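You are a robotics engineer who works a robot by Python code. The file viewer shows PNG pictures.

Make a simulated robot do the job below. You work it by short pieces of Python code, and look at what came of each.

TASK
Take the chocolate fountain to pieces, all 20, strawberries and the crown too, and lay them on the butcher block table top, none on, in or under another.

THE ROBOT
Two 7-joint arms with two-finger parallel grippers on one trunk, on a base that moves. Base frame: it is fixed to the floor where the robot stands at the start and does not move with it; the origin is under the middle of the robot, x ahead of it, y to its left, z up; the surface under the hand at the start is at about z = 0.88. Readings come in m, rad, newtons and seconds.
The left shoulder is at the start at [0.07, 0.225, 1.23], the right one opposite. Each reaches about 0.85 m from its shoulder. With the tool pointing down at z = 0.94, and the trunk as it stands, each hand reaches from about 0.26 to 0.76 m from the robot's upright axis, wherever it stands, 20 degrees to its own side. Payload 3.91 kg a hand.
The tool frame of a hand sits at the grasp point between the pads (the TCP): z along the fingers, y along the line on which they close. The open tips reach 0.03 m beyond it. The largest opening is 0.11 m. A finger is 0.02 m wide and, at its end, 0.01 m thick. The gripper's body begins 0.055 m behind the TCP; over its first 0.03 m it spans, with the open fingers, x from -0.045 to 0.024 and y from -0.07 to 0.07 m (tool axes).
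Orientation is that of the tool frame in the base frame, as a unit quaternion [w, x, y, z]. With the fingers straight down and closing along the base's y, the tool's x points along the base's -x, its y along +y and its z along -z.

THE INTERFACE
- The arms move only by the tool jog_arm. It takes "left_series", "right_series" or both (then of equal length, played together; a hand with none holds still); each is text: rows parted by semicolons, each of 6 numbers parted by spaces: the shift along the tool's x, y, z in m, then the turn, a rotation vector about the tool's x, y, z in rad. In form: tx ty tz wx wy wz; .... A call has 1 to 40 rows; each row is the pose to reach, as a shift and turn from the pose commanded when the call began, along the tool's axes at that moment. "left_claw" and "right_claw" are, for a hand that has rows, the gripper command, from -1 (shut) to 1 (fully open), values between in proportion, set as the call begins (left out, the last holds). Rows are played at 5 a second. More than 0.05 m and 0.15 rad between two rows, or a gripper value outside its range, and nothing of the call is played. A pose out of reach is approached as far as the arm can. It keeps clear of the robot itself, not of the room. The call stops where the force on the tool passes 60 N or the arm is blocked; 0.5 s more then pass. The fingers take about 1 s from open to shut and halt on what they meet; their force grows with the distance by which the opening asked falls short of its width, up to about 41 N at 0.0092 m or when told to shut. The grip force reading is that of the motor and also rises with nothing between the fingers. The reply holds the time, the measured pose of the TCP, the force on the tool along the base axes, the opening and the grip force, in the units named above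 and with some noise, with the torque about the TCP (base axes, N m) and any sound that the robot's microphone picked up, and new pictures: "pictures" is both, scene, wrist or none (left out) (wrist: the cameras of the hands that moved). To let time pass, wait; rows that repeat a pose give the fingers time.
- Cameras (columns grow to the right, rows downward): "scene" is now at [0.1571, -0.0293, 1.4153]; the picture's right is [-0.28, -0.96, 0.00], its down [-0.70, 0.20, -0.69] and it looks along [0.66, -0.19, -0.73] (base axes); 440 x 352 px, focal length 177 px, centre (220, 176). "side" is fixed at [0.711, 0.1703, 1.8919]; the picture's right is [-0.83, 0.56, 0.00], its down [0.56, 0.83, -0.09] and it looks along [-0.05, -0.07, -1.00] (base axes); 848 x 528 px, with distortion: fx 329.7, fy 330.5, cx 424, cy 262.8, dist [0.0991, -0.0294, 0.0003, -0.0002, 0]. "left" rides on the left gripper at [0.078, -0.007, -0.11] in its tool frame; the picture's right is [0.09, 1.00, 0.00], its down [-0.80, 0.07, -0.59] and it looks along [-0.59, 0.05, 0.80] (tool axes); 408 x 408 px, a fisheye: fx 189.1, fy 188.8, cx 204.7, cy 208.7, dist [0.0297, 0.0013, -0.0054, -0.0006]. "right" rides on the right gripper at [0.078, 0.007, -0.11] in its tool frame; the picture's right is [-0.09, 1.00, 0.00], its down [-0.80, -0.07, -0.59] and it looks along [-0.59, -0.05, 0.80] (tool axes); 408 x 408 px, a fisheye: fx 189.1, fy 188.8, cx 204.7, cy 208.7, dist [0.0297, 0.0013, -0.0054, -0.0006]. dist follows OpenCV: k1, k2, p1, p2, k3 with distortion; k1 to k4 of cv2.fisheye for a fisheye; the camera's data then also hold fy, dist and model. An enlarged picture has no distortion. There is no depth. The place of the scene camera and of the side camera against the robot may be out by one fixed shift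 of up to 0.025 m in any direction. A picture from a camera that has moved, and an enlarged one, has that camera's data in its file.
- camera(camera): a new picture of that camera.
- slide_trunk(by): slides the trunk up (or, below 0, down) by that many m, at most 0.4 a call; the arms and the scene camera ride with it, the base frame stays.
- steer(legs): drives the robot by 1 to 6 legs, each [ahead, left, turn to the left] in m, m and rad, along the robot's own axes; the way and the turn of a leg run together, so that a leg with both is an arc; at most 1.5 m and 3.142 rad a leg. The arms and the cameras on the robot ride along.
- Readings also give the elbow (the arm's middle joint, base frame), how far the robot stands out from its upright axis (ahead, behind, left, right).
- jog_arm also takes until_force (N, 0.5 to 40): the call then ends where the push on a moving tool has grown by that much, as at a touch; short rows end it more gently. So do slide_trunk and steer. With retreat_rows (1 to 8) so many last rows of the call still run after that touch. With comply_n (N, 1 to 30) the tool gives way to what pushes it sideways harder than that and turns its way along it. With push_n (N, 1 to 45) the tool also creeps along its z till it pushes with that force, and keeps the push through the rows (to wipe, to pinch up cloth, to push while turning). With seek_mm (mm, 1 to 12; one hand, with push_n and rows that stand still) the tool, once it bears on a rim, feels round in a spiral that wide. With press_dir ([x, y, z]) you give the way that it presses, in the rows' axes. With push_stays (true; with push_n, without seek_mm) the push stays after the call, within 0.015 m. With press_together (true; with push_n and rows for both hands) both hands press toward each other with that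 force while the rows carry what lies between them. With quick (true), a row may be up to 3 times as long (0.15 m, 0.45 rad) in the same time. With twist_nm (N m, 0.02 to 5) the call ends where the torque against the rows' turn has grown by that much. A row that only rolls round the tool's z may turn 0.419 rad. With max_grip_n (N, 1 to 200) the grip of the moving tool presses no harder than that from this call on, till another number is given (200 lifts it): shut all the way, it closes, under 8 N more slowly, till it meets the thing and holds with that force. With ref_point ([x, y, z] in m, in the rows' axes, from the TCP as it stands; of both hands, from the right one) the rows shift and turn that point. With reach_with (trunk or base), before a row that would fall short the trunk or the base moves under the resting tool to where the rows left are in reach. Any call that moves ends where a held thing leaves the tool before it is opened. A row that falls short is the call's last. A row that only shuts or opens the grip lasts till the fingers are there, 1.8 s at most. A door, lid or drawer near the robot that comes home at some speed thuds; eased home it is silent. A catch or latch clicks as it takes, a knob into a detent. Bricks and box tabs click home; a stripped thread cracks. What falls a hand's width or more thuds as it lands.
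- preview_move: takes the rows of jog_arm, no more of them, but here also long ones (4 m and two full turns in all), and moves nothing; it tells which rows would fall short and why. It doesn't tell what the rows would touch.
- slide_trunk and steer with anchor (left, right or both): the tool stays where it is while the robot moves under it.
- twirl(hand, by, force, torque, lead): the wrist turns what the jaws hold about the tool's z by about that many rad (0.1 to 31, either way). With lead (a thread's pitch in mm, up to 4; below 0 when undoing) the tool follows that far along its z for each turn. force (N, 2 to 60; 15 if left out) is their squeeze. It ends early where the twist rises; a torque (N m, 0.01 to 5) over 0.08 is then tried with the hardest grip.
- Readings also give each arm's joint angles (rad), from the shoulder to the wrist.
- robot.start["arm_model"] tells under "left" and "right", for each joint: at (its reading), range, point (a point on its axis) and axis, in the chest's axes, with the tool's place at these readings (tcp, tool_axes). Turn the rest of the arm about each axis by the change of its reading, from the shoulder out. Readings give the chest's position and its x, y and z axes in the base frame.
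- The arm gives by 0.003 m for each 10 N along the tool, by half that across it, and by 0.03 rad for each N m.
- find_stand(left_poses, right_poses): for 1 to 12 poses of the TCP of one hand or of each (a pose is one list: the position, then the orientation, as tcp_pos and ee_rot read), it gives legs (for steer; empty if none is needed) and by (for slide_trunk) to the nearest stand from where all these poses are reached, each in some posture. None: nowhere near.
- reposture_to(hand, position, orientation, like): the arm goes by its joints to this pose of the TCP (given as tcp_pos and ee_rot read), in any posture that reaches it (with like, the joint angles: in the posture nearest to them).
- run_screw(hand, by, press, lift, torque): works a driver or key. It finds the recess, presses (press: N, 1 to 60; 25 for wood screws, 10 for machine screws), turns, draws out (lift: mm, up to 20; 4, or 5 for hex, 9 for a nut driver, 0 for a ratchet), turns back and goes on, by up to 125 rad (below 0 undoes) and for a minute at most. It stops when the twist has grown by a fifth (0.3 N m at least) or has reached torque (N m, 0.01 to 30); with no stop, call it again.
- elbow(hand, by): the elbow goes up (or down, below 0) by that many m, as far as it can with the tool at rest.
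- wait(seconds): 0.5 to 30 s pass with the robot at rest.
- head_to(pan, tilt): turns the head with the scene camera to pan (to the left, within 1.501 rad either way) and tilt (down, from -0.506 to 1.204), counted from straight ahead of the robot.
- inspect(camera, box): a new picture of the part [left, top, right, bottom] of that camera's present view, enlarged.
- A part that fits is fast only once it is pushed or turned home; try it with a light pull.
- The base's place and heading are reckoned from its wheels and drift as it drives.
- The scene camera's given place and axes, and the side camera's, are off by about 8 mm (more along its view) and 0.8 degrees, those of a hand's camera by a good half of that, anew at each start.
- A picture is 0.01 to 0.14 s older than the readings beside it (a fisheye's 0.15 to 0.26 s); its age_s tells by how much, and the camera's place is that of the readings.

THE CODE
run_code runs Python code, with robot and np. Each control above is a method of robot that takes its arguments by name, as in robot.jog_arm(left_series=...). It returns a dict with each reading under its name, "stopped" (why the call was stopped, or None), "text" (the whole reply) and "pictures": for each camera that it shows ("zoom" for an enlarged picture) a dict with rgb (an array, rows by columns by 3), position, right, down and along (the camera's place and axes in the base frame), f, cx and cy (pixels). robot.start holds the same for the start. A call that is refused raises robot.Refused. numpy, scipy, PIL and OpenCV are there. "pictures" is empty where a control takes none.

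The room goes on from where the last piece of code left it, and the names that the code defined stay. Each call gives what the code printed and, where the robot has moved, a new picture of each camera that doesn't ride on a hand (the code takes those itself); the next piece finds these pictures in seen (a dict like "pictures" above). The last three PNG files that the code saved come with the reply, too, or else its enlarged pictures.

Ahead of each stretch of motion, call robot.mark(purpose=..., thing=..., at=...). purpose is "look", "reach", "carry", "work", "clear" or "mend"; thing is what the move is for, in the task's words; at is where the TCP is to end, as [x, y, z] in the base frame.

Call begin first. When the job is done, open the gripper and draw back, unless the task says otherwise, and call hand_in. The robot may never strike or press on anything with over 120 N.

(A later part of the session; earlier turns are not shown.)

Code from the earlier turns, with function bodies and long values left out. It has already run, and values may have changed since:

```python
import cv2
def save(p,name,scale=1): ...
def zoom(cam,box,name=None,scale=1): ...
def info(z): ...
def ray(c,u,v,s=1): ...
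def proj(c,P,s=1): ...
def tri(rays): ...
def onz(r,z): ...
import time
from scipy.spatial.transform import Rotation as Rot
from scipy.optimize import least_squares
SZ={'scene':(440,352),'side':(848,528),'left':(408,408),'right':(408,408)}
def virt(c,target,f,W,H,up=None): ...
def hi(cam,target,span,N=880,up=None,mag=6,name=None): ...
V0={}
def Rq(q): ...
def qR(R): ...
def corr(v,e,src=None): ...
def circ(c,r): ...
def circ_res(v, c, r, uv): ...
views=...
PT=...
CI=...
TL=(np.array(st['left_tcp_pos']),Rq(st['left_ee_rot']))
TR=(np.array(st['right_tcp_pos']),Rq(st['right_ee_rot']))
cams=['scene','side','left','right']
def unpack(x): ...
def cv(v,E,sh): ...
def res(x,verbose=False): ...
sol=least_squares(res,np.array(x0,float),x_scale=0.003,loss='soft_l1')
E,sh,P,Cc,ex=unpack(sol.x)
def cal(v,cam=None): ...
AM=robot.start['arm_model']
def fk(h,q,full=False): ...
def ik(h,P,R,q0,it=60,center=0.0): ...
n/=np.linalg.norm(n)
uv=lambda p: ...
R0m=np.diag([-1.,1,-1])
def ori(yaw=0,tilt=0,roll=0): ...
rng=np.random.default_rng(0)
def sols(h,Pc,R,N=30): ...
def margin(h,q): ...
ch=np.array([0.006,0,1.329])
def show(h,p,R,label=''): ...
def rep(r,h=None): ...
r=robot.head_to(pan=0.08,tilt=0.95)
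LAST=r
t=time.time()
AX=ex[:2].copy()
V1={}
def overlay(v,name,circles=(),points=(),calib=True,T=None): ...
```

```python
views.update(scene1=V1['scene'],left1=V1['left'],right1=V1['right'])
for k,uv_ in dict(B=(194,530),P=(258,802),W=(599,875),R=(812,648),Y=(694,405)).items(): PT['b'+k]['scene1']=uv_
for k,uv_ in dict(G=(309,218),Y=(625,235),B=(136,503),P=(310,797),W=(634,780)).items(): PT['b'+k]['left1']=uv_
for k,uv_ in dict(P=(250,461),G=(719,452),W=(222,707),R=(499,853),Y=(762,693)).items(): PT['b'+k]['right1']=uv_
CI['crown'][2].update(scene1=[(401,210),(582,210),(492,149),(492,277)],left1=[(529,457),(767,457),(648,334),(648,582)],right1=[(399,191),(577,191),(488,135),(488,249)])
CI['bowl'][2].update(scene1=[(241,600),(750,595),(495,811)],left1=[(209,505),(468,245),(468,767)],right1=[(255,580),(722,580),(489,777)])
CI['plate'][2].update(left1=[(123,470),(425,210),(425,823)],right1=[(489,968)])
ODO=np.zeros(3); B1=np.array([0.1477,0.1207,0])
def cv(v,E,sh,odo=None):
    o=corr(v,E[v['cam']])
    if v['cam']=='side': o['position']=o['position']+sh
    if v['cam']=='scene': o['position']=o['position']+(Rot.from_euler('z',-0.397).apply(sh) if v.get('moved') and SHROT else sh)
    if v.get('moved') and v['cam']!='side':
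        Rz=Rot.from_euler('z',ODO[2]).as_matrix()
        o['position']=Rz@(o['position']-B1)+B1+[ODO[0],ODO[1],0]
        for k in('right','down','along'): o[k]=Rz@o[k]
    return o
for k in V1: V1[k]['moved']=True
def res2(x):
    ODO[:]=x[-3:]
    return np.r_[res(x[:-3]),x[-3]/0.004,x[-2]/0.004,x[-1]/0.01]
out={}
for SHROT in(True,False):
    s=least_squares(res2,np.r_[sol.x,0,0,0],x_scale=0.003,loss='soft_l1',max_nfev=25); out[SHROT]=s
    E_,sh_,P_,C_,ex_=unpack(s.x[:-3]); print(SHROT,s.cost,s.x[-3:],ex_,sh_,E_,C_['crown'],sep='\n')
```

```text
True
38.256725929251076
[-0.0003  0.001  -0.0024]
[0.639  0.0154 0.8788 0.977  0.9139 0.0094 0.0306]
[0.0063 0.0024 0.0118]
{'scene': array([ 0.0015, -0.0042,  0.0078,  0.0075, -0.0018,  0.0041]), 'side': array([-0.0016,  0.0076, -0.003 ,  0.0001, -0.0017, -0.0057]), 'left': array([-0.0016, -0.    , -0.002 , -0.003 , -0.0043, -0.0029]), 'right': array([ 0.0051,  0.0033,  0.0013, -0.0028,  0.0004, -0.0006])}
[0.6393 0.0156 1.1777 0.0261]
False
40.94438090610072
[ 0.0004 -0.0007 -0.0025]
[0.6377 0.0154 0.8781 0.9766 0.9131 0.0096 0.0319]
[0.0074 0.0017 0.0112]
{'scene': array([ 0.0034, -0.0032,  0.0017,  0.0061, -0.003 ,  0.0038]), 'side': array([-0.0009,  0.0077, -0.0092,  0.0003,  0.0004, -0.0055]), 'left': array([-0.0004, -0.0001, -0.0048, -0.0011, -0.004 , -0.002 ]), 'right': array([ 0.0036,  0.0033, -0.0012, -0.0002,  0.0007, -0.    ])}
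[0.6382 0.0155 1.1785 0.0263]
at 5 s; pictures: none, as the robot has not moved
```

```python
SHROT=True; s=out[True]; ODO[:]=s.x[-3:]
E,sh,P,Cc,ex=unpack(s.x[:-3]); CAL={c:E[c].copy() for c in cams}; SH=sh.copy()
n=P['cFL']-P['cNL']+P['cFR']-P['cNR']; n[2]=0; n/=np.linalg.norm(n)
HDw=np.arctan2(n[1],n[0]); HD=HDw-ODO[2]
Rh=Rot.from_euler('z',HD).as_matrix(); Rw=Rot.from_euler('z',HDw).as_matrix(); Ow=B1+[ODO[0],ODO[1],0]
def w2W(p): return (np.array(p)-Ow)@Rw      # true world -> work frame
def b2W(p): return (np.array(p)-B1)@Rh      # present readings -> work frame
def W2b(p): return B1+Rh@np.array(p)
def cal(v,cam=None,moved=True):
    v=dict(v)
    if cam: v['cam']=cam
    v['moved']=moved
    o=cv(v,CAL,SH); o['position']=w2W(o['position'])
    for k in('right','down','along'): o[k]=Rw.T@o[k]
    return o
AXW=w2W([ex[0],ex[1],0]); ZT=ex[2]
BER={k:w2W(P['b'+k]) for k in 'WPBGYR'}
print(HD,AXW,ZT); print(BER); print({k:w2W(P[k]) for k in P if k[0] in'cs'}); print({k:np.round([Cc[k][2],Cc[k][3]],4) for k in Cc})
c_side=cal(V0['side'],moved=False); c_l1=cal(V1['left'])
print('auger top',tri([ray(c_side,473,353),ray(c_l1,600,469)]))
print(list(robot.camera(camera='scene').keys()))
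def prof(c,name,rz,crop=None,s=2,ax=None):
    ax=AXW if ax is None else ax
    im=cv2.resize(c['rgb'],None,fx=s,fy=s,interpolation=cv2.INTER_CUBIC)
    for r_,z_ in rz:
        for p in proj(c,circ([ax[0],ax[1],z_],r_),s)[::4]: cv2.circle(im,(int(round(p[0])),int(round(p[1]))),1,(0,255,0),-1)
    if crop: im=im[crop[1]*s:crop[3]*s,crop[0]*s:crop[2]*s]
    save(im,name)
rz=[(0.0195,1.152),(0.0145,1.139),(0.0225,1.081)]
prof(cal(V0['scene'],moved=False),'a.png',rz,[350,50,650,420],3)
prof(cal(V0['right'],moved=False),'b.png',rz,[360,50,660,450],3)
```

```text
-0.39954843631144 [0.494  0.0945 0.    ] 0.8788431094480846
{'W': array([0.3871, 0.0318, 0.9768]), 'P': array([0.3859, 0.1557, 0.9771]), 'B': array([0.4929, 0.218 , 0.9772]), 'G': array([0.6004, 0.1574, 0.9771]), 'Y': array([0.6014, 0.0337, 0.9771]), 'R': array([ 0.4949, -0.0296,  0.9769])}
{'sW': array([0.3876, 0.0323, 0.9139]), 'sR': array([ 0.4945, -0.0292,  0.9138]), 'sY': array([0.6014, 0.034 , 0.9138]), 'sP': array([0.3862, 0.1552, 0.9139]), 'cFL': array([0.8721, 0.5824, 0.8788]), 'cFR': array([ 0.8729, -0.464 ,  0.8788]), 'cNL': array([0.3096, 0.5828, 0.8789]), 'cNR': array([ 0.3093, -0.4644,  0.8788])}
{'crown': array([1.1777, 0.0261]), 'col1top': array([1.1387, 0.02  ]), 'col1bot': array([1.1255, 0.0198]), 't1': array([1.1006, 0.0416]), 't2': array([1.0563, 0.0546]), 't3': array([1.0064, 0.0673]), 'bowl': array([0.9844, 0.0977]), 'floor': array([0.9555, 0.0734]), 'redbot': array([0.8895, 0.0843]), 'plate': array([0.8895, 0.1391])}
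auger top (array([0.4942, 0.0937, 1.1386]), [0.5, 0.5])
['stopped', 'text', 'taken', 'pictures']
at 5 s; pictures: a.png, b.png
```

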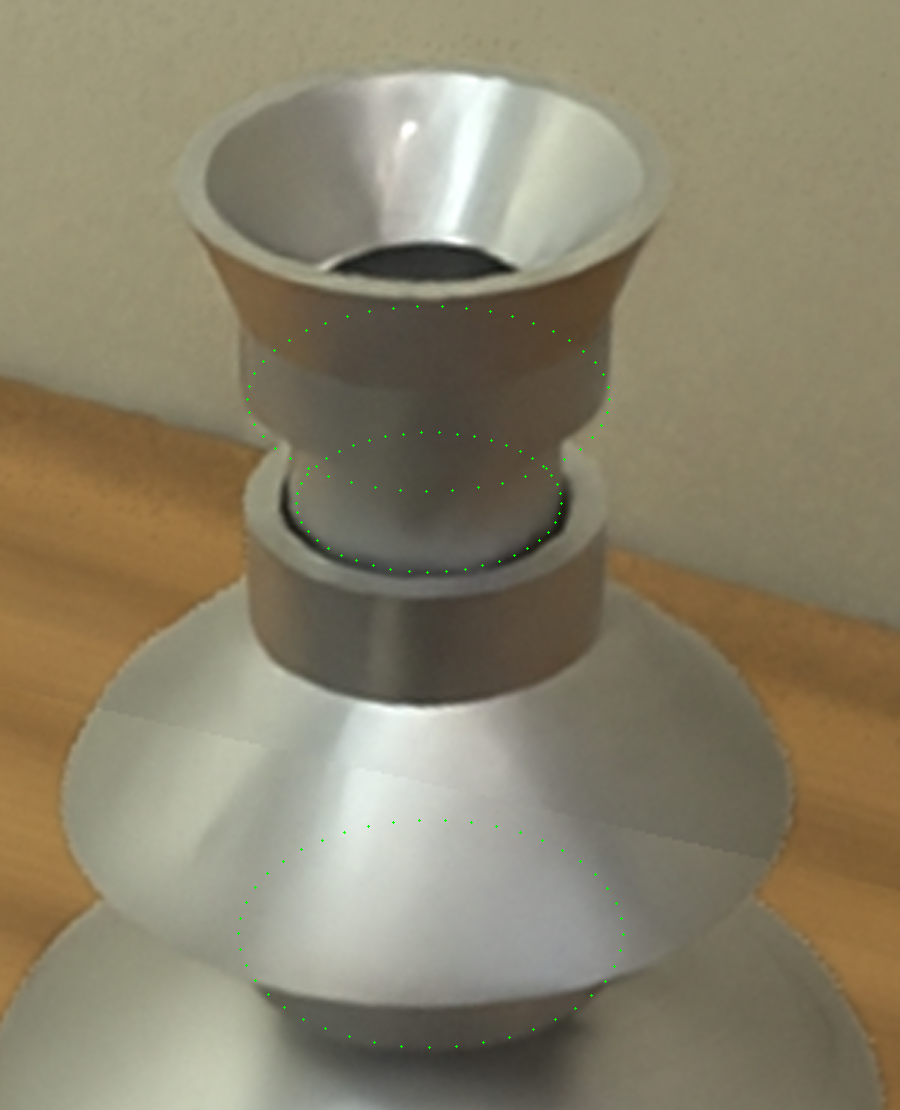

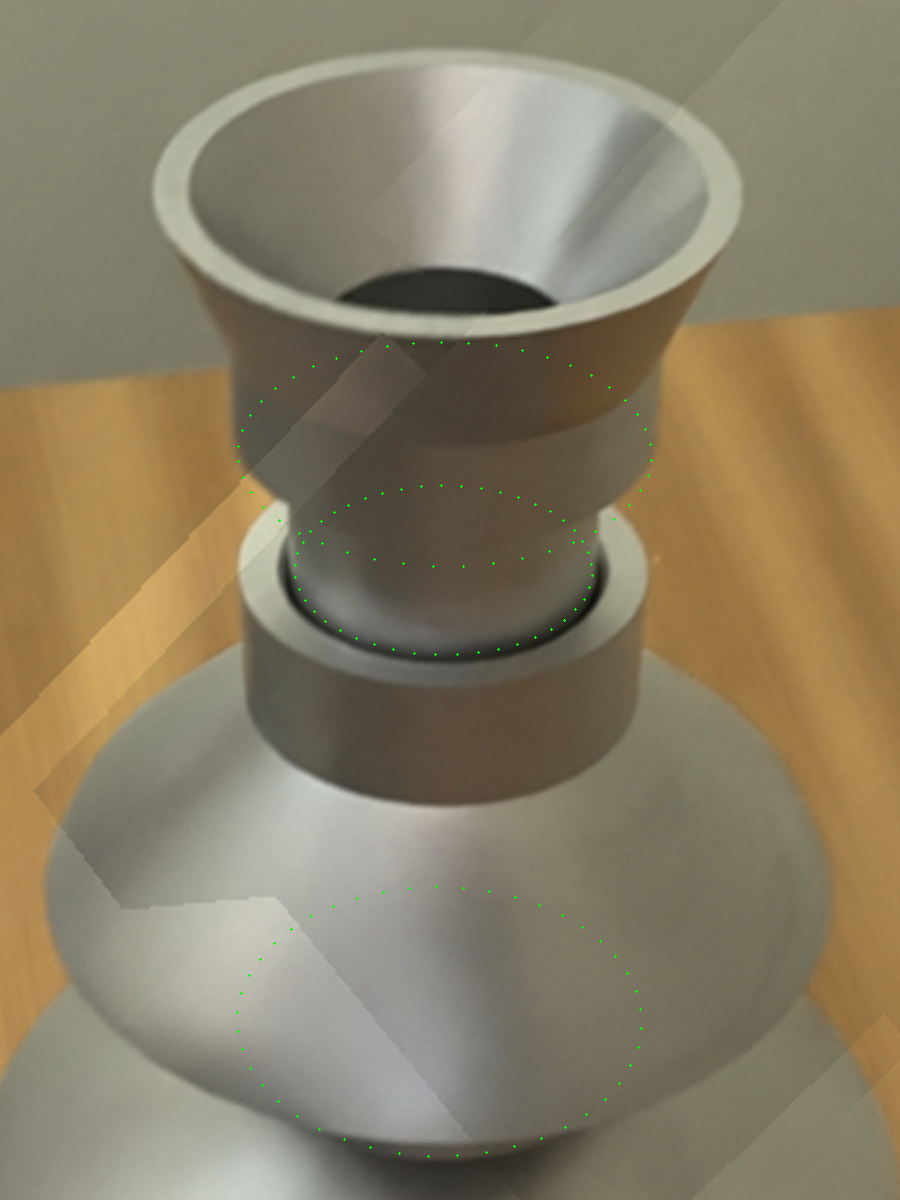

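```python
from scipy.spatial.transform import Slerp
def meas(h,r=None):
    r=r or LAST
    return b2W(r[h+'_tcp_pos']),Rh.T@Rq(r[h+'_ee_rot'])
CMD={h:meas(h) for h in('left','right')}
CMD['left']=(b2W([0.7290,0.0737,1.2957]),CMD['left'][1]); CMD['right']=(b2W([0.5893,-0.288,1.2973]),CMD['right'][1])
def slerp(Ra,Rb,t): return Ra@Rot.from_rotvec(t*Rot.from_matrix(Ra.T@Rb).as_rotvec()).as_matrix()
def lerp(a,b,t): return (a[0]+(b[0]-a[0])*t,slerp(a[1],b[1],t))
def plen(a,b): return np.hypot(np.linalg.norm(a[0]-b[0]),0.25*np.linalg.norm(Rot.from_matrix(a[1].T@b[1]).as_rotvec()))
def WP(p,R,v=0.2,b=0.04): return dict(p=np.array(p,float),R=R,v=v,b=b)
def path(start,wps,acc=0.35,wmax=0.68):
    """rounded, eased path through waypoints -> poses at 5 Hz"""
    K=[start]+[(w['p'],w['R']) for w in wps]; Ls=[plen(K[i],K[i+1]) for i in range(len(wps))]
    D=[K[0]]; Vm=[wps[0]['v']]; cur=K[0]
    def line(a,b,v):
        m=max(1,int(plen(a,b)/0.002))
        for j in range(1,m+1): D.append(lerp(a,b,j/m)); Vm.append(v)
    for i,w in enumerate(wps):
        if i==len(wps)-1: line(cur,K[i+1],w['v']); break
        bb=w['b'] if isinstance(w['b'],tuple) else (w['b'],w['b'])
        b1=min(bb[0],Ls[i]*(0.5 if i>0 else 0.98)); b2=min(bb[1],Ls[i+1]*(0.5 if i<len(wps)-2 else 0.98))
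        A=lerp(K[i+1],K[i],b1/max(Ls[i],1e-9)); B=lerp(K[i+1],K[i+2],b2/max(Ls[i+1],1e-9))
        line(cur,A,w['v']); m=max(2,int((b1+b2)/0.002))
        for j in range(1,m+1):
            t=j/m; D.append(lerp(lerp(A,K[i+1],t),lerp(K[i+1],B,t),t)); Vm.append(w['v']*(1-t)+wps[i+1]['v']*t)
        cur=B
    ds=np.array([np.linalg.norm(D[i+1][0]-D[i][0]) for i in range(len(D)-1)])
    da=np.array([np.linalg.norm(Rot.from_matrix(D[i][1].T@D[i+1][1]).as_rotvec()) for i in range(len(D)-1)])
    dl=np.hypot(ds,0.25*da)+1e-9
    vl=dl/np.maximum(np.maximum(ds/np.array(Vm[1:]),da/wmax),1e-9)
    v=np.r_[0.01,np.minimum(vl,np.r_[vl[1:],0.01])]
    for i in range(1,len(v)): v[i]=min(v[i],np.sqrt(v[i-1]**2+2*acc*dl[i-1]))
    for i in range(len(v)-2,-1,-1): v[i]=min(v[i],np.sqrt(v[i+1]**2+2*acc*dl[i]))
    T=np.r_[0,np.cumsum(np.maximum(2*dl/(v[1:]+v[:-1]),dl/vl))]
    N=max(1,int(np.ceil(T[-1]/0.2))); out=[]
    for k in range(1,N+1):
        x=np.interp(T[-1]*k/N,T,np.arange(len(T))); i=min(int(x),len(D)-2); out.append(lerp(D[i],D[i+1],x-i))
    return out
def series(start,poses):
    return '; '.join(' '.join('%.5f'%x for x in np.r_[start[1].T@(p-start[0]),Rot.from_matrix(start[1].T@R).as_rotvec()]) for p,R in poses)
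def chest(r=None):
    r=r or LAST; return b2W(r['chest position']),Rh.T@np.array(r['chest axes']).T
def pv(h,poses,step=1):
    poses=list(poses)
    while len(poses[step-1::step])>39: step+=1
    ps=poses[step-1::step]+[poses[-1]]
    return robot.preview_move(**{h+'_series':series(CMD[h],ps)})['text']
def go(h,poses,claw=None,width=None,show=True,**kw):
    global LAST
    if width is not None: claw=float(np.clip(width/0.055-1,-1,1))
    for i in range(0,len(poses),40):
        ch_=poses[i:i+40]; a={h+'_series':series(CMD[h],ch_)}
        if claw is not None and i==0: a[h+'_claw']=claw
        r=robot.jog_arm(**a,**kw); LAST=r
        m=meas(h)
        short=any('short' in k for k in r)
        if r['stopped'] or short: CMD[h]=m
        else: CMD[h]=ch_[-1]
        if show:
            print(' t',r['time_s'],h,'stop:',r['stopped'],'at',np.round(m[0],4),'err mm',np.round((m[0]-ch_[-1][0])*1000,1),'deg',np.round(np.degrees(Rot.from_matrix(m[1]@ch_[-1][1].T).as_rotvec()),1),'F',np.round(Rh.T@r[h+'_ft_force'],1),'w',r[h+'_width'],'g',r[h+'_finger_force'],'q',np.round(r[h+'_joint angles'],2))
            for k in r:
                if k not in robot.start and k!='pictures': print('    ',k,':',r[k])
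        if r['stopped'] or short: break
    return r
def mv(h,wps,hold=0,**kw): return go(h,[CMD[h]]*hold+path(CMD[h],wps),**kw)
def mark(pu,th,p): robot.mark(purpose=pu,thing=th,at=[round(float(x),4) for x in W2b(p)])
def tcp_at(c,R,d,x=0): return np.array(c,float)-R[:,2]*d-R[:,0]*x
UP=np.array([0,0,1.])
def AXz(z): return np.array([AXW[0],AXW[1],z])
Rg=ori(-15,25); g=tcp_at(AXz(1.1777),Rg,0.018)
Rp=ori(20,25); pl=tcp_at([0.66,0.50,ZT+0.024],Rp,0.018)
p1=path(CMD['left'],[WP(g-Rg[:,2]*0.06,Rg,b=0.04),WP(g,Rg,v=0.07)])
p2=path((g,Rg),[WP(g+UP*0.05,Rg,v=0.06,b=(0.025,0.05)),WP([0.52,0.26,1.22],ori(0,25),b=0.1),WP(pl+UP*0.08,Rp,b=(0.08,0.05)),WP(pl+UP*0.003,Rp,v=0.08)])
print(CMD,len(p1),len(p2)); print(pv('left',p1+p2))
```

```text
{'left': (array([0.5538, 0.1828, 1.2957]), array([[-1.    , -0.0008, -0.0004],
       [-0.0008,  1.    ,  0.002 ],
       [ 0.0004,  0.002 , -1.    ]])), 'right': (array([ 0.5658, -0.2047,  1.2973]), array([[-1.    , -0.0028, -0.0004],
       [-0.0028,  1.    ,  0.002 ],
       [ 0.0004,  0.002 , -1.    ]]))} 10 22
every row is in reach
at 5 s; pictures: scene, side
```

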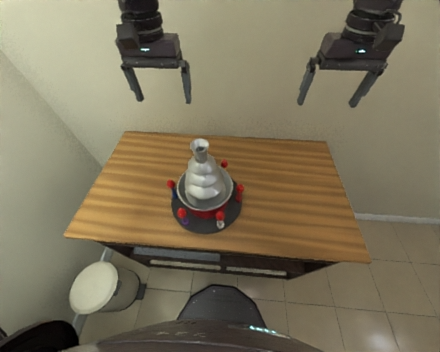

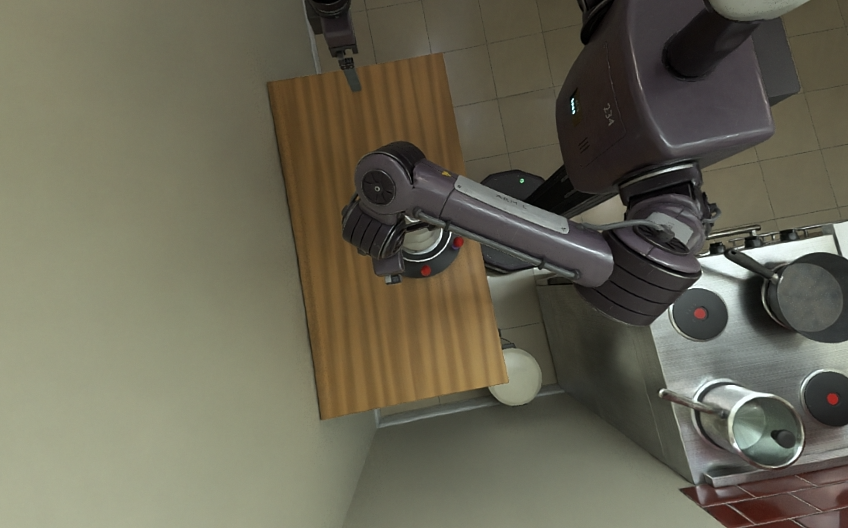

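```python
mark('reach','crown',g)
r=go('left',p1,width=0.08)
def look(cam,target,span,name,N=700,up=None,circles=(),points=(),mag=None):
    """one enlargement about a work-frame point, with model overlay; returns the calibrated view"""
    c=robot.camera(camera=cam)['pictures'][cam]; cc=cal(c,cam)
    d=np.linalg.norm(np.array(target)-cc['position']); 
    v=virt(cc,target,N*d/span,N,N,up)
    uu,vv=np.meshgrid(np.arange(N),np.arange(N))
    Pp=v['position']+(v['along']+((uu.ravel()-v['cx'])/v['f'])[:,None]*v['right']+((vv.ravel()-v['cy'])/v['f'])[:,None]*v['down'])
    q=proj(cc,Pp); W,H=SZ[cam]
    out=cv2.remap(c['rgb'],q[:,0].reshape(N,N).astype('f'),q[:,1].reshape(N,N).astype('f'),cv2.INTER_CUBIC)
    x0,y0=np.maximum(q.min(0),0); x1,y1=np.minimum(q.max(0),[W,H])
    try:
        z=cal(robot.inspect(camera=cam,box=[int(x0),int(y0),int(x1),int(y1)])['pictures']['zoom'],cam)
        p=proj(z,Pp); h_,w_=z['rgb'].shape[:2]; mx=p[:,0].reshape(N,N).astype('f'); my=p[:,1].reshape(N,N).astype('f')
        k=(mx>1)&(my>1)&(mx<w_-2)&(my<h_-2); out[k]=cv2.remap(z['rgb'],mx,my,cv2.INTER_CUBIC)[k]
    except Exception as e: print('no zoom',e)
    v['rgb']=out; im=out.copy()
    for c_ in circles:
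        for p in proj(v,circ(c_[:3],c_[3]))[::4]: cv2.circle(im,(int(round(p[0])),int(round(p[1]))),1,(0,255,0),-1)
    for p in points:
        p=proj(v,p)[0]; cv2.drawMarker(im,(int(round(p[0])),int(round(p[1]))),(0,255,255),cv2.MARKER_CROSS,10,1)
    v['im']=im
    if name: save(im,name)
    return v
def tips(h):
    p,R=meas(h); w=LAST[h+'_width']/2
    return [p+R@[x,y,0.03] for x in(-.0095,.0095) for y in(-w,w)]
v=look('left',AXz(1.175),0.13,'a.png',up=UP,circles=[[*AXz(1.1777),0.026]],points=tips('left'))
v=look('right',AXz(1.175),0.13,'b.png',up=UP,circles=[[*AXz(1.1777),0.026]],points=tips('left'))
```

```text
t 8.3 left stop: None at [0.4846 0.0978 1.1954] err mm [-2.   1.4  1.4] deg [-0.1 -0.  -0. ] F [-0.4 -0.7 -0.3] w 0.0801 g 0.1 q [ 2.36  0.58 -2.09  2.08 -1.04  0.13  2.79]
     left joints allow a turn about the tool's z of : [5.934, -0.175]
at 8 s; pictures: scene, side, a.png, b.png
```

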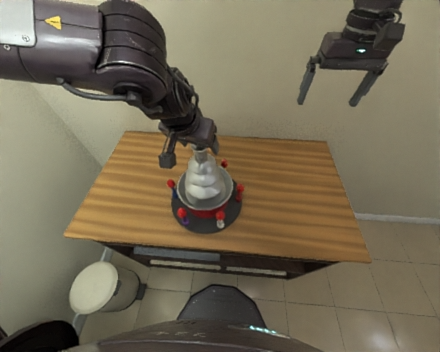

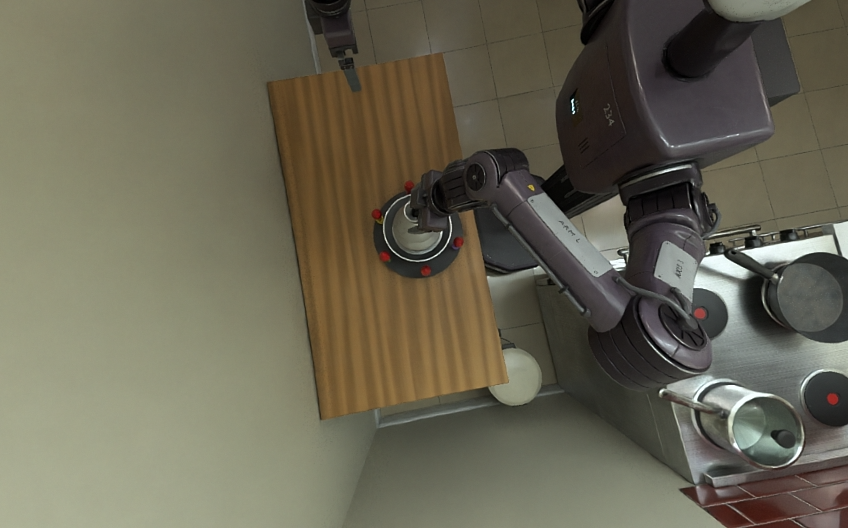

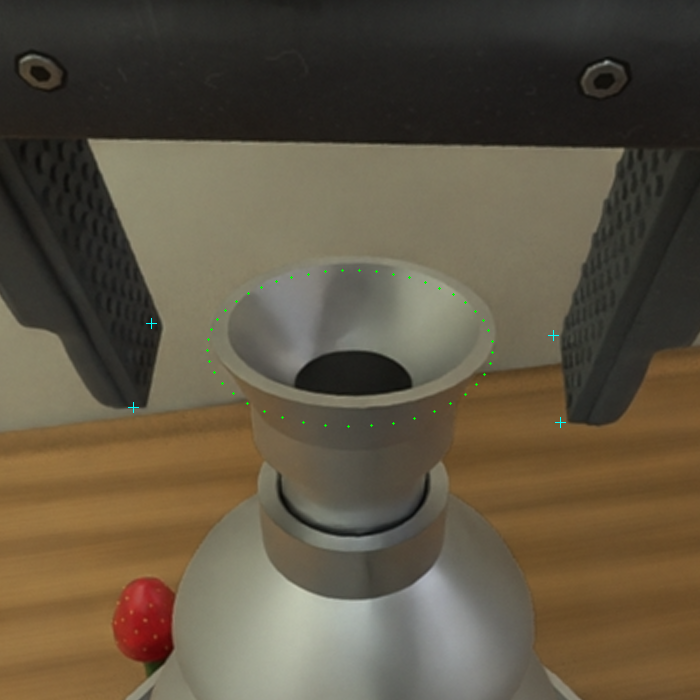

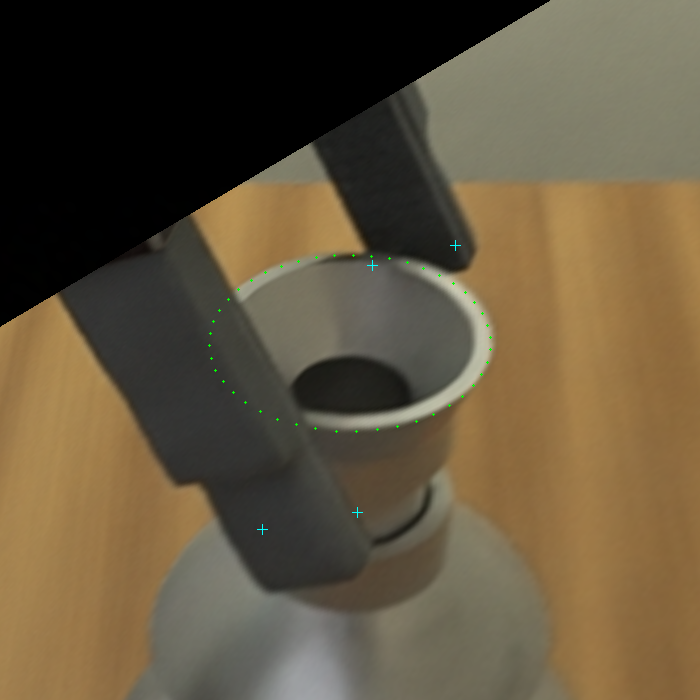

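```python
def campose(h):
    c=robot.camera(camera=h)['pictures'][h]
    A=np.stack([c['right'],c['down'],c['along']],1)
    c0=robot.start['pictures'][h]; A0=np.stack([c0['right'],c0['down'],c0['along']],1); T0=TL if h=='left' else TR
    M=T0[1].T@A0; off=np.array([0.078,-0.007 if h=='left' else 0.007,-0.11])
    R=A@M.T; return b2W(c['position']-R@off),Rh.T@R,c
for i in range(4):
    p,R,c=campose('left'); print(np.round((p-CMD['left'][0])*1000,1),np.round(np.degrees(Rot.from_matrix(R@CMD['left'][1].T).as_rotvec()),2),c['age_s'])
print(LAST['text'])
for h,T0 in(('left',TL),('right',TR)): print(T0[1].T@(robot.start['pictures'][h]['position']-T0[0]))
v=look('left',AXz(1.175),0.13,'a.png',up=UP,circles=[[*AXz(1.1777),0.026],[*AXz(1.1387),0.02],[*AXz(1.1006),0.0416]],points=tips('left'))
v=look('scene',AXz(1.175),0.13,'b.png',up=UP,circles=[[*AXz(1.1777),0.026],[*AXz(1.1387),0.02]],points=tips('left'))
```

```text
[-2.6  1.4  0.1] [-0.36 -0.16  0.08] 0.161
[-2.6  1.4  0.1] [-0.36 -0.16  0.08] 0.161
[-2.6  1.4  0.1] [-0.36 -0.16  0.08] 0.161
[-2.6  1.4  0.1] [-0.36 -0.16  0.08] 0.161
time_s: 8.3
left_tcp_pos: [0.6322, 0.0223, 1.1954]
left_ee_rot: [0.205, 0.317, 0.923, -0.071]
left_ft_force: [-0.6, -0.5, -0.3]
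left_ft_torque: [-0.01, 0.02, 0.02]
left_width: 0.0801
left_finger_force: 0.1
left_joint angles: [2.363, 0.583, -2.091, 2.084, -1.04, 0.127, 2.793]
left_elbow: [0.5312, 0.3701, 1.5077]
right_tcp_pos: [0.5884, -0.288, 1.2976]
right_ee_rot: [0.0, 0.197, 0.98, 0.001]
right_ft_force: [-0.8, 1.3, 0.2]
right_ft_torque: [0.0, -0.01, -0.01]
right_width: 0.11
right_finger_force: 0.1
right_joint angles: [2.416, 0.278, -2.402, 1.194, -1.464, 0.923, 2.182]
right_elbow: [0.2849, -0.2515, 1.5365]
left joints allow a turn about the tool's z of: [5.934, -0.175]
trunk travel left (down, up): [-0.825, 0.115]
robot x, y, heading: [0.1477, 0.1207, -0.397]
stands out: [0.62, 0.265, 0.451, 0.374]
chest position: [0.1512, 0.1234, 1.3294]
chest axes: [[0.9221, -0.387, -0.0044], [0.387, 0.9221, 0.0], [0.004, -0.0017, 1.0]]
head pan, tilt: [0.082, 0.949]
[ 0.0786 -0.0061 -0.1092]
[ 0.0798  0.0057 -0.1103]
at 8 s; pictures: a.png, b.png
```

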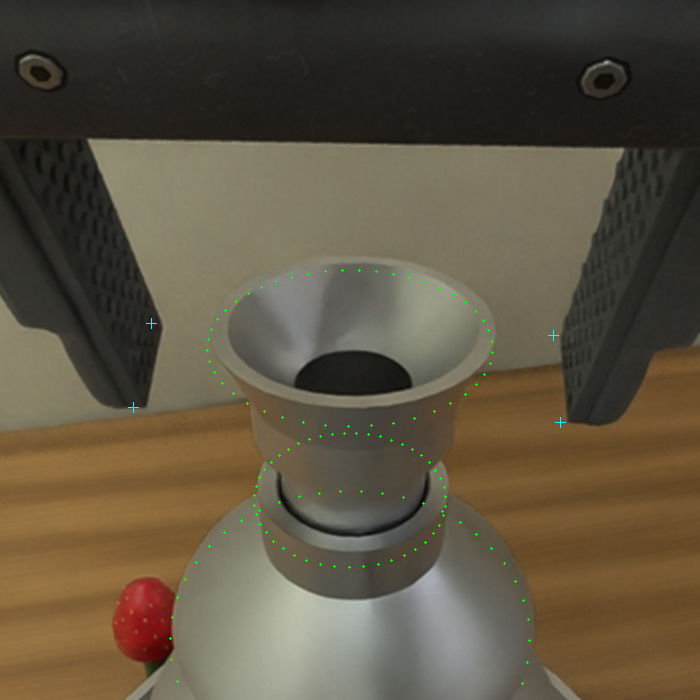

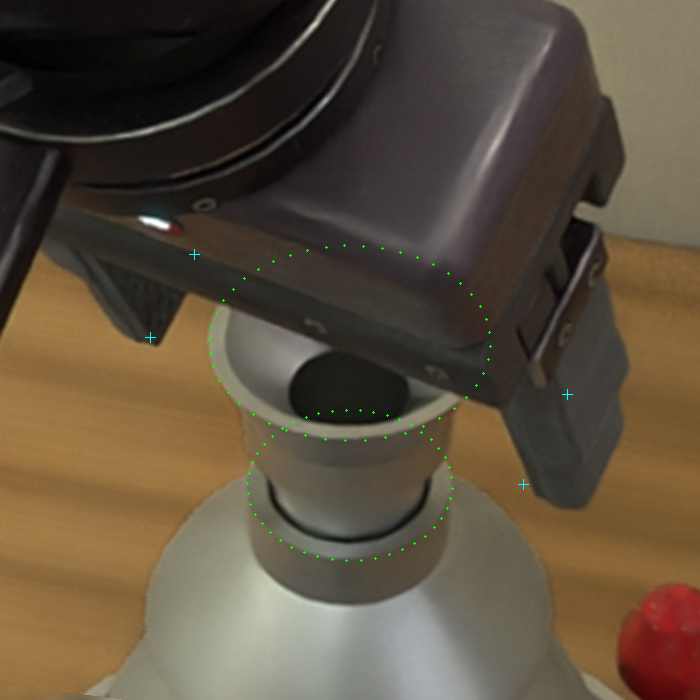

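```python
r=go('left',[CMD['left']],claw=-1,max_grip_n=12)
if 0.045<r['left_width']<0.056:
    pl=tcp_at([0.66,0.50,ZT+0.024],Rp,0.018)
    mark('carry','crown',pl)
    r=mv('left',[WP(g+UP*0.035,Rg,v=0.05)])
    v=look('left',AXz(1.19),0.16,'a.png',up=UP)
    v=look('right',AXz(1.17),0.16,'b.png',up=UP)
```

```text
t 11.1 left stop: None at [0.4842 0.0979 1.1955] err mm [-2.4  1.4  1.5] deg [ 0.  -0.2  0.1] F [0.4 0.3 1.9] w 0.0496 g 8.4 q [ 2.36  0.58 -2.09  2.09 -1.04  0.13  2.79]
     left_mean force : [0.08, 0.07, 0.28]
     right_mean force : [0.03, 0.17, 0.09]
     left joints allow a turn about the tool's z of : [5.934, -0.175]
 t 12.4 left stop: None at [0.4858 0.0963 1.2311] err mm [-0.8 -0.2  2.1] deg [-0.   0.1  0.1] F [-0.3 -0.3 -4.6] w 0.0496 g 8.3 q [ 2.43  0.58 -2.06  2.06 -1.08  0.22  2.78]
     left joints allow a turn about the tool's z of : [5.934, -0.175]
at 12 s; pictures: scene, side, a.png, b.png
```

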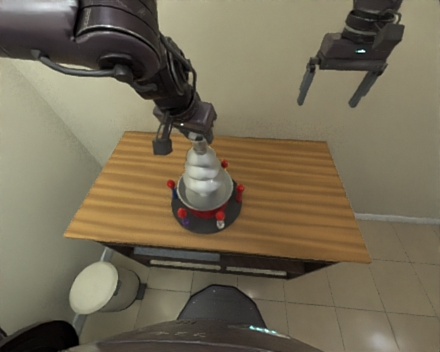

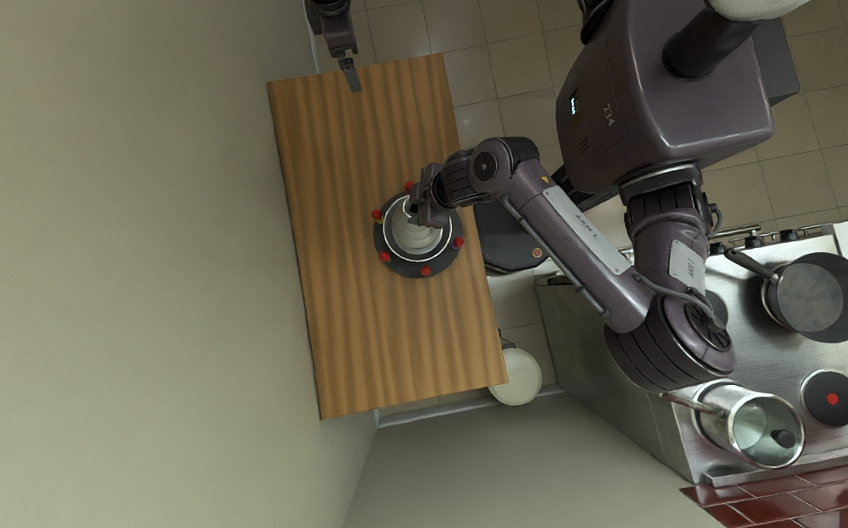

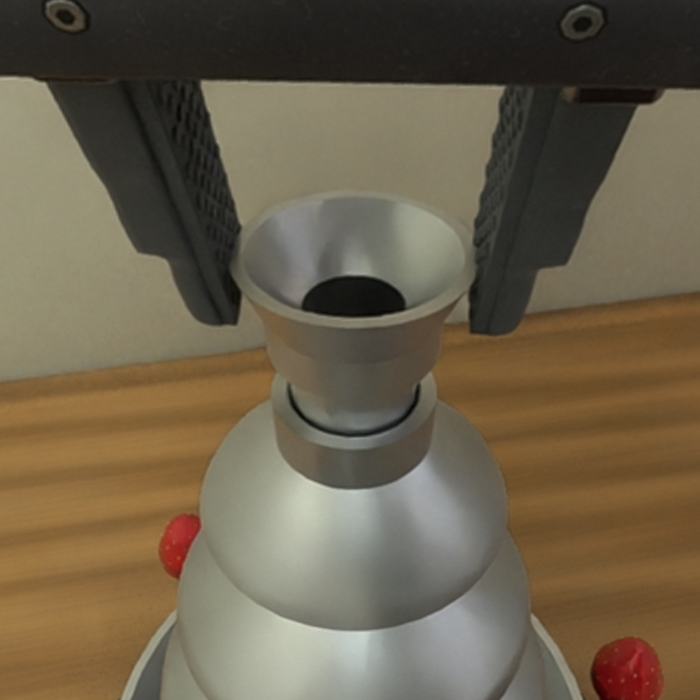

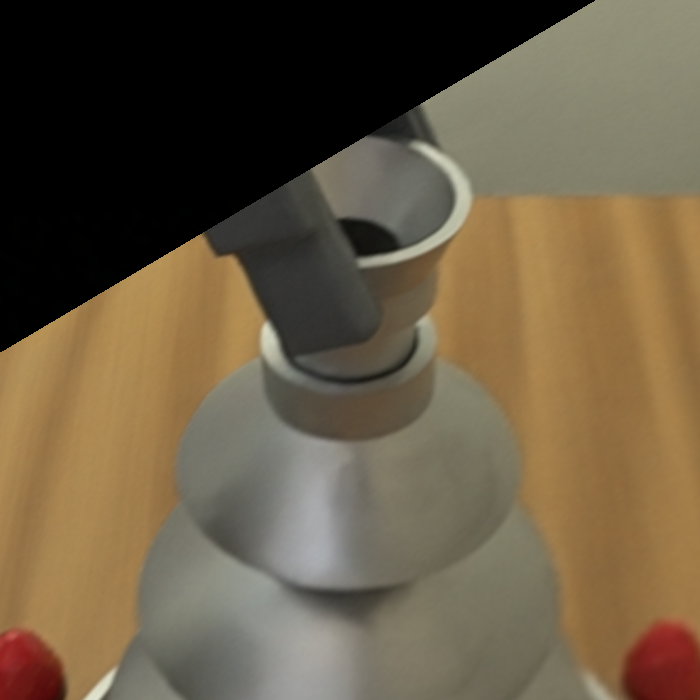

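```python
va=look('scene',AXz(1.06),0.33,'a.png',N=900,up=UP)
vb=look('left',AXz(1.05),0.25,'b.png',N=900,up=UP)
vc=look('right',AXz(1.06),0.33,'c.png',N=900,up=UP,circles=[[*AXz(1.1777+.0355),0.026],[*AXz(1.1006+.0355),0.0416],[*AXz(1.0064+.0355),0.0673],[*AXz(0.9844),0.0977]])
```

```text
at 12 s; pictures: a.png, b.png, c.png
```

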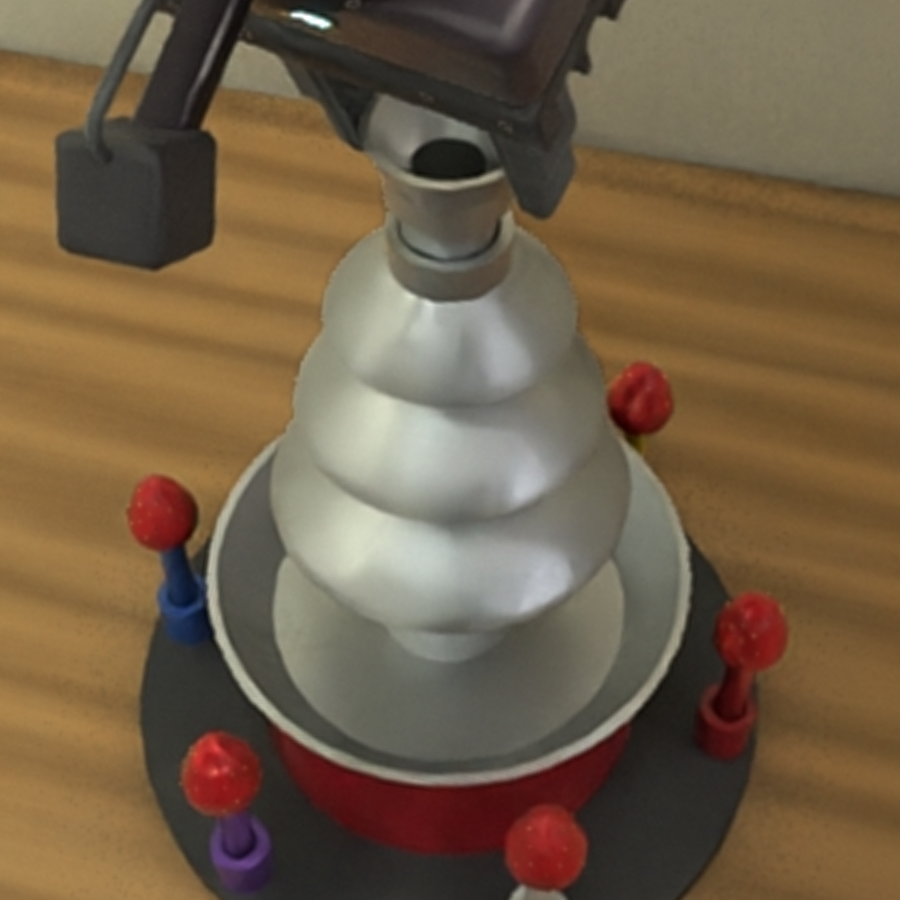

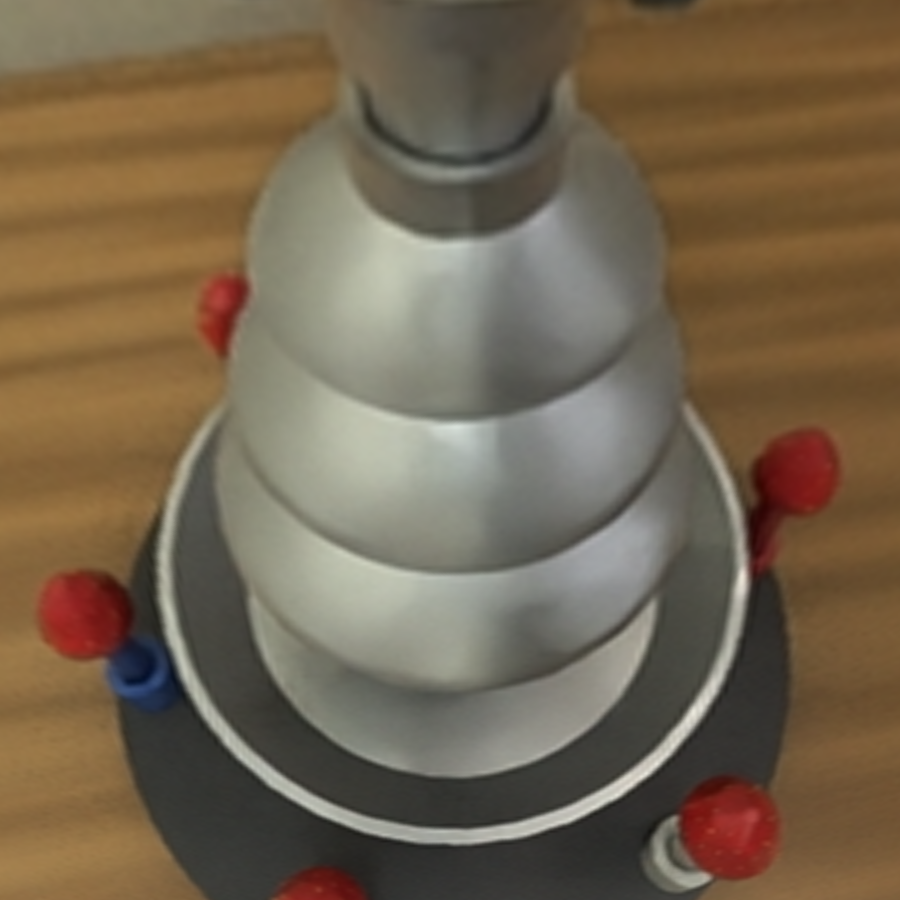

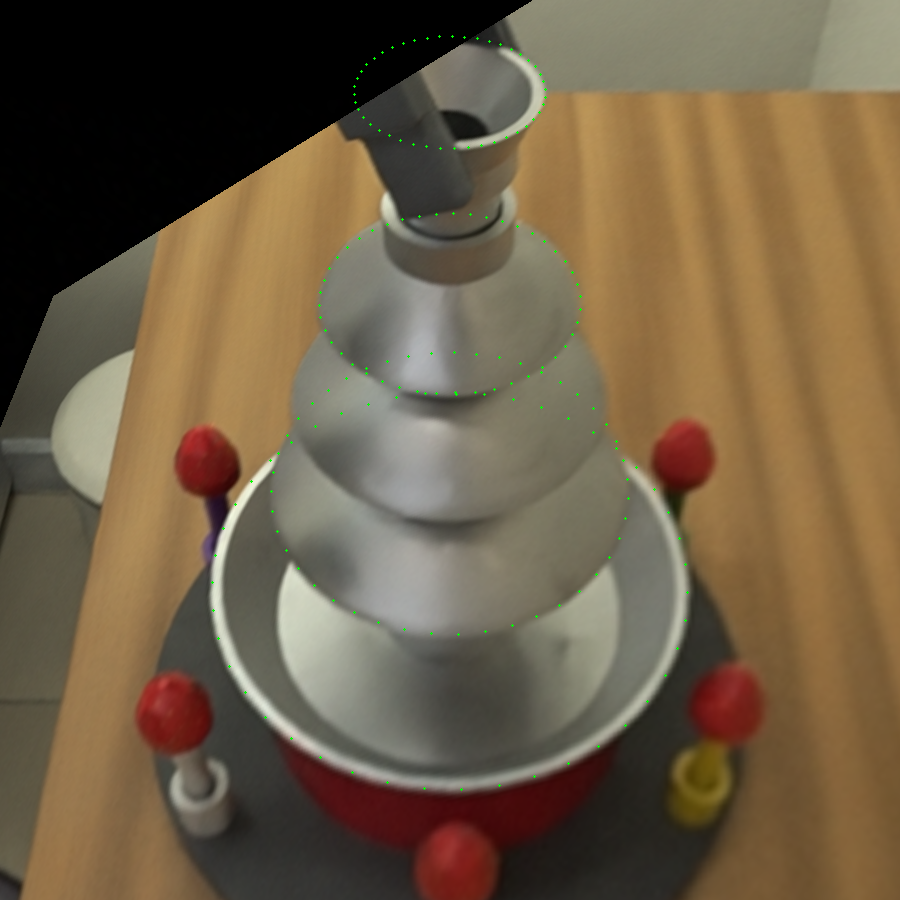

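```python
mark('mend','tower of the fountain',g)
hs=[0.031,0.026,0.022,0.019,0.016,0.013,0.010,0.0075,0.005,0.003,0.0015,0.0]
r=go('left',[(g+UP*h_,Rg) for h_ in hs],until_force=7)
vc=look('right',AXz(1.06),0.33,'c.png',N=900,up=UP,circles=[[*AXz(1.1777),0.026],[*AXz(1.1006),0.0416],[*AXz(1.0064),0.0673],[*AXz(0.9844),0.0977]])
```

```text
t 15.0 left stop: None at [0.4843 0.097  1.1946] err mm [-2.3  0.6  0.6] deg [0.  0.1 0. ] F [-0.7 -0.3 -4.3] w 0.0496 g 8.4 q [ 2.36  0.59 -2.08  2.09 -1.05  0.13  2.79]
     left joints allow a turn about the tool's z of : [5.934, -0.175]
at 15 s; pictures: scene, side, c.png
```

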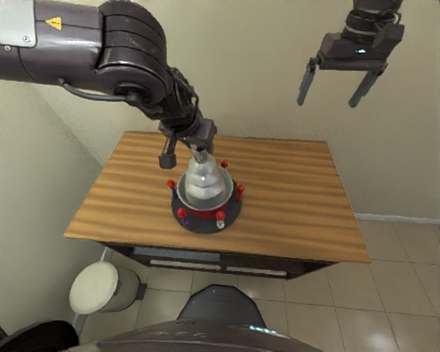

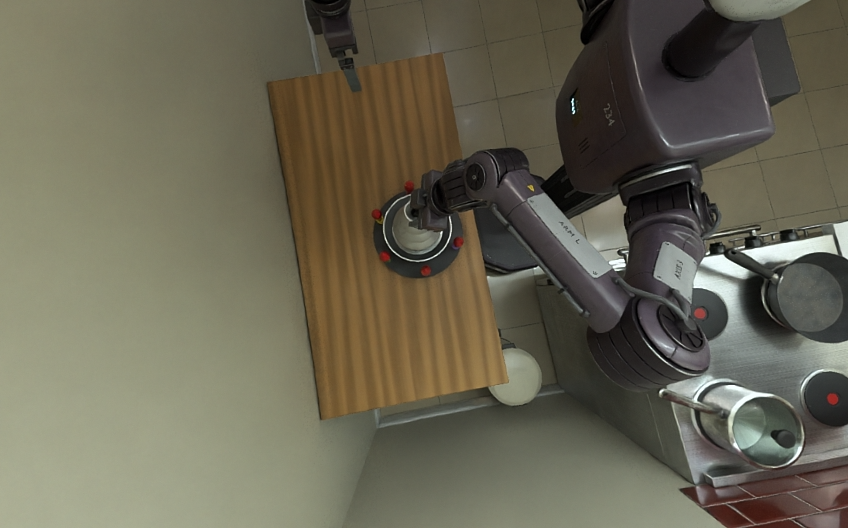

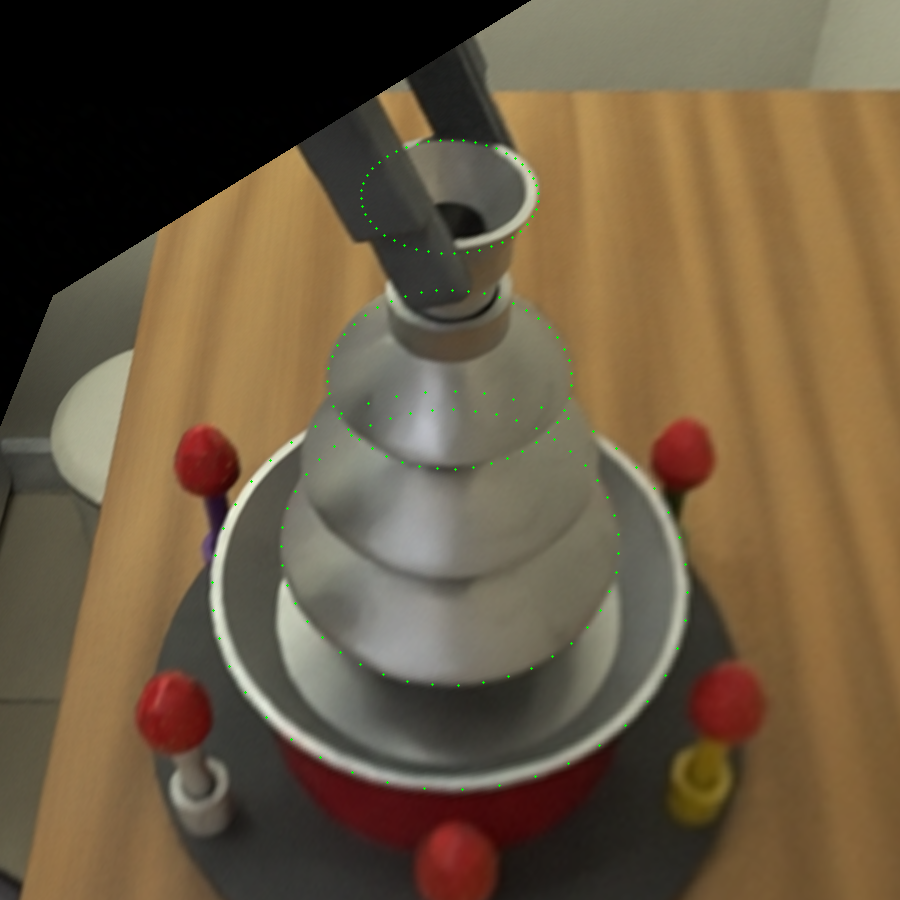

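```python
R1=ori(75,75); g1=tcp_at(AXz(1.139),R1,0.021)
pre=g1-R1[:,2]*0.035
pr=path(CMD['right'],[WP(g1-R1[:,2]*0.13,R1,b=(0.09,0.06)),WP(pre,R1,v=0.1)])
print(len(pr),pv('right',pr+[(g1,R1)]))
t_=pv('right',pr+[(g1,R1)])
if 'every row' in t_:
    mark('reach','top tier',g1)
    r=go('right',pr,width=0.064)
    v=look('right',AXz(1.14),0.13,'a.png',up=UP,circles=[[*AXz(1.1777),0.026],[*AXz(1.1387),0.02],[*AXz(1.1255),0.02],[*AXz(1.1006),0.0416]],points=tips('right'))
    v=look('left',AXz(1.14)+[0,-0.02,0],0.16,'b.png',up=UP,circles=[[*AXz(1.1387),0.02],[*AXz(1.1255),0.02]],points=tips('right'))
```

```text
19 every row is in reach
 t 20.1 right stop: None at [0.4793 0.0407 1.1551] err mm [-0.6 -1.6  1.6] deg [-0.2  0.1  0. ] F [-0.3  1.1  1. ] w 0.0643 g 0.0 q [ 1.7   0.83 -2.12  2.01  0.16  0.14  1.42]
     right joints allow a turn about the tool's z of : [1.745, -4.538]
at 20 s; pictures: scene, side, a.png, b.png
```

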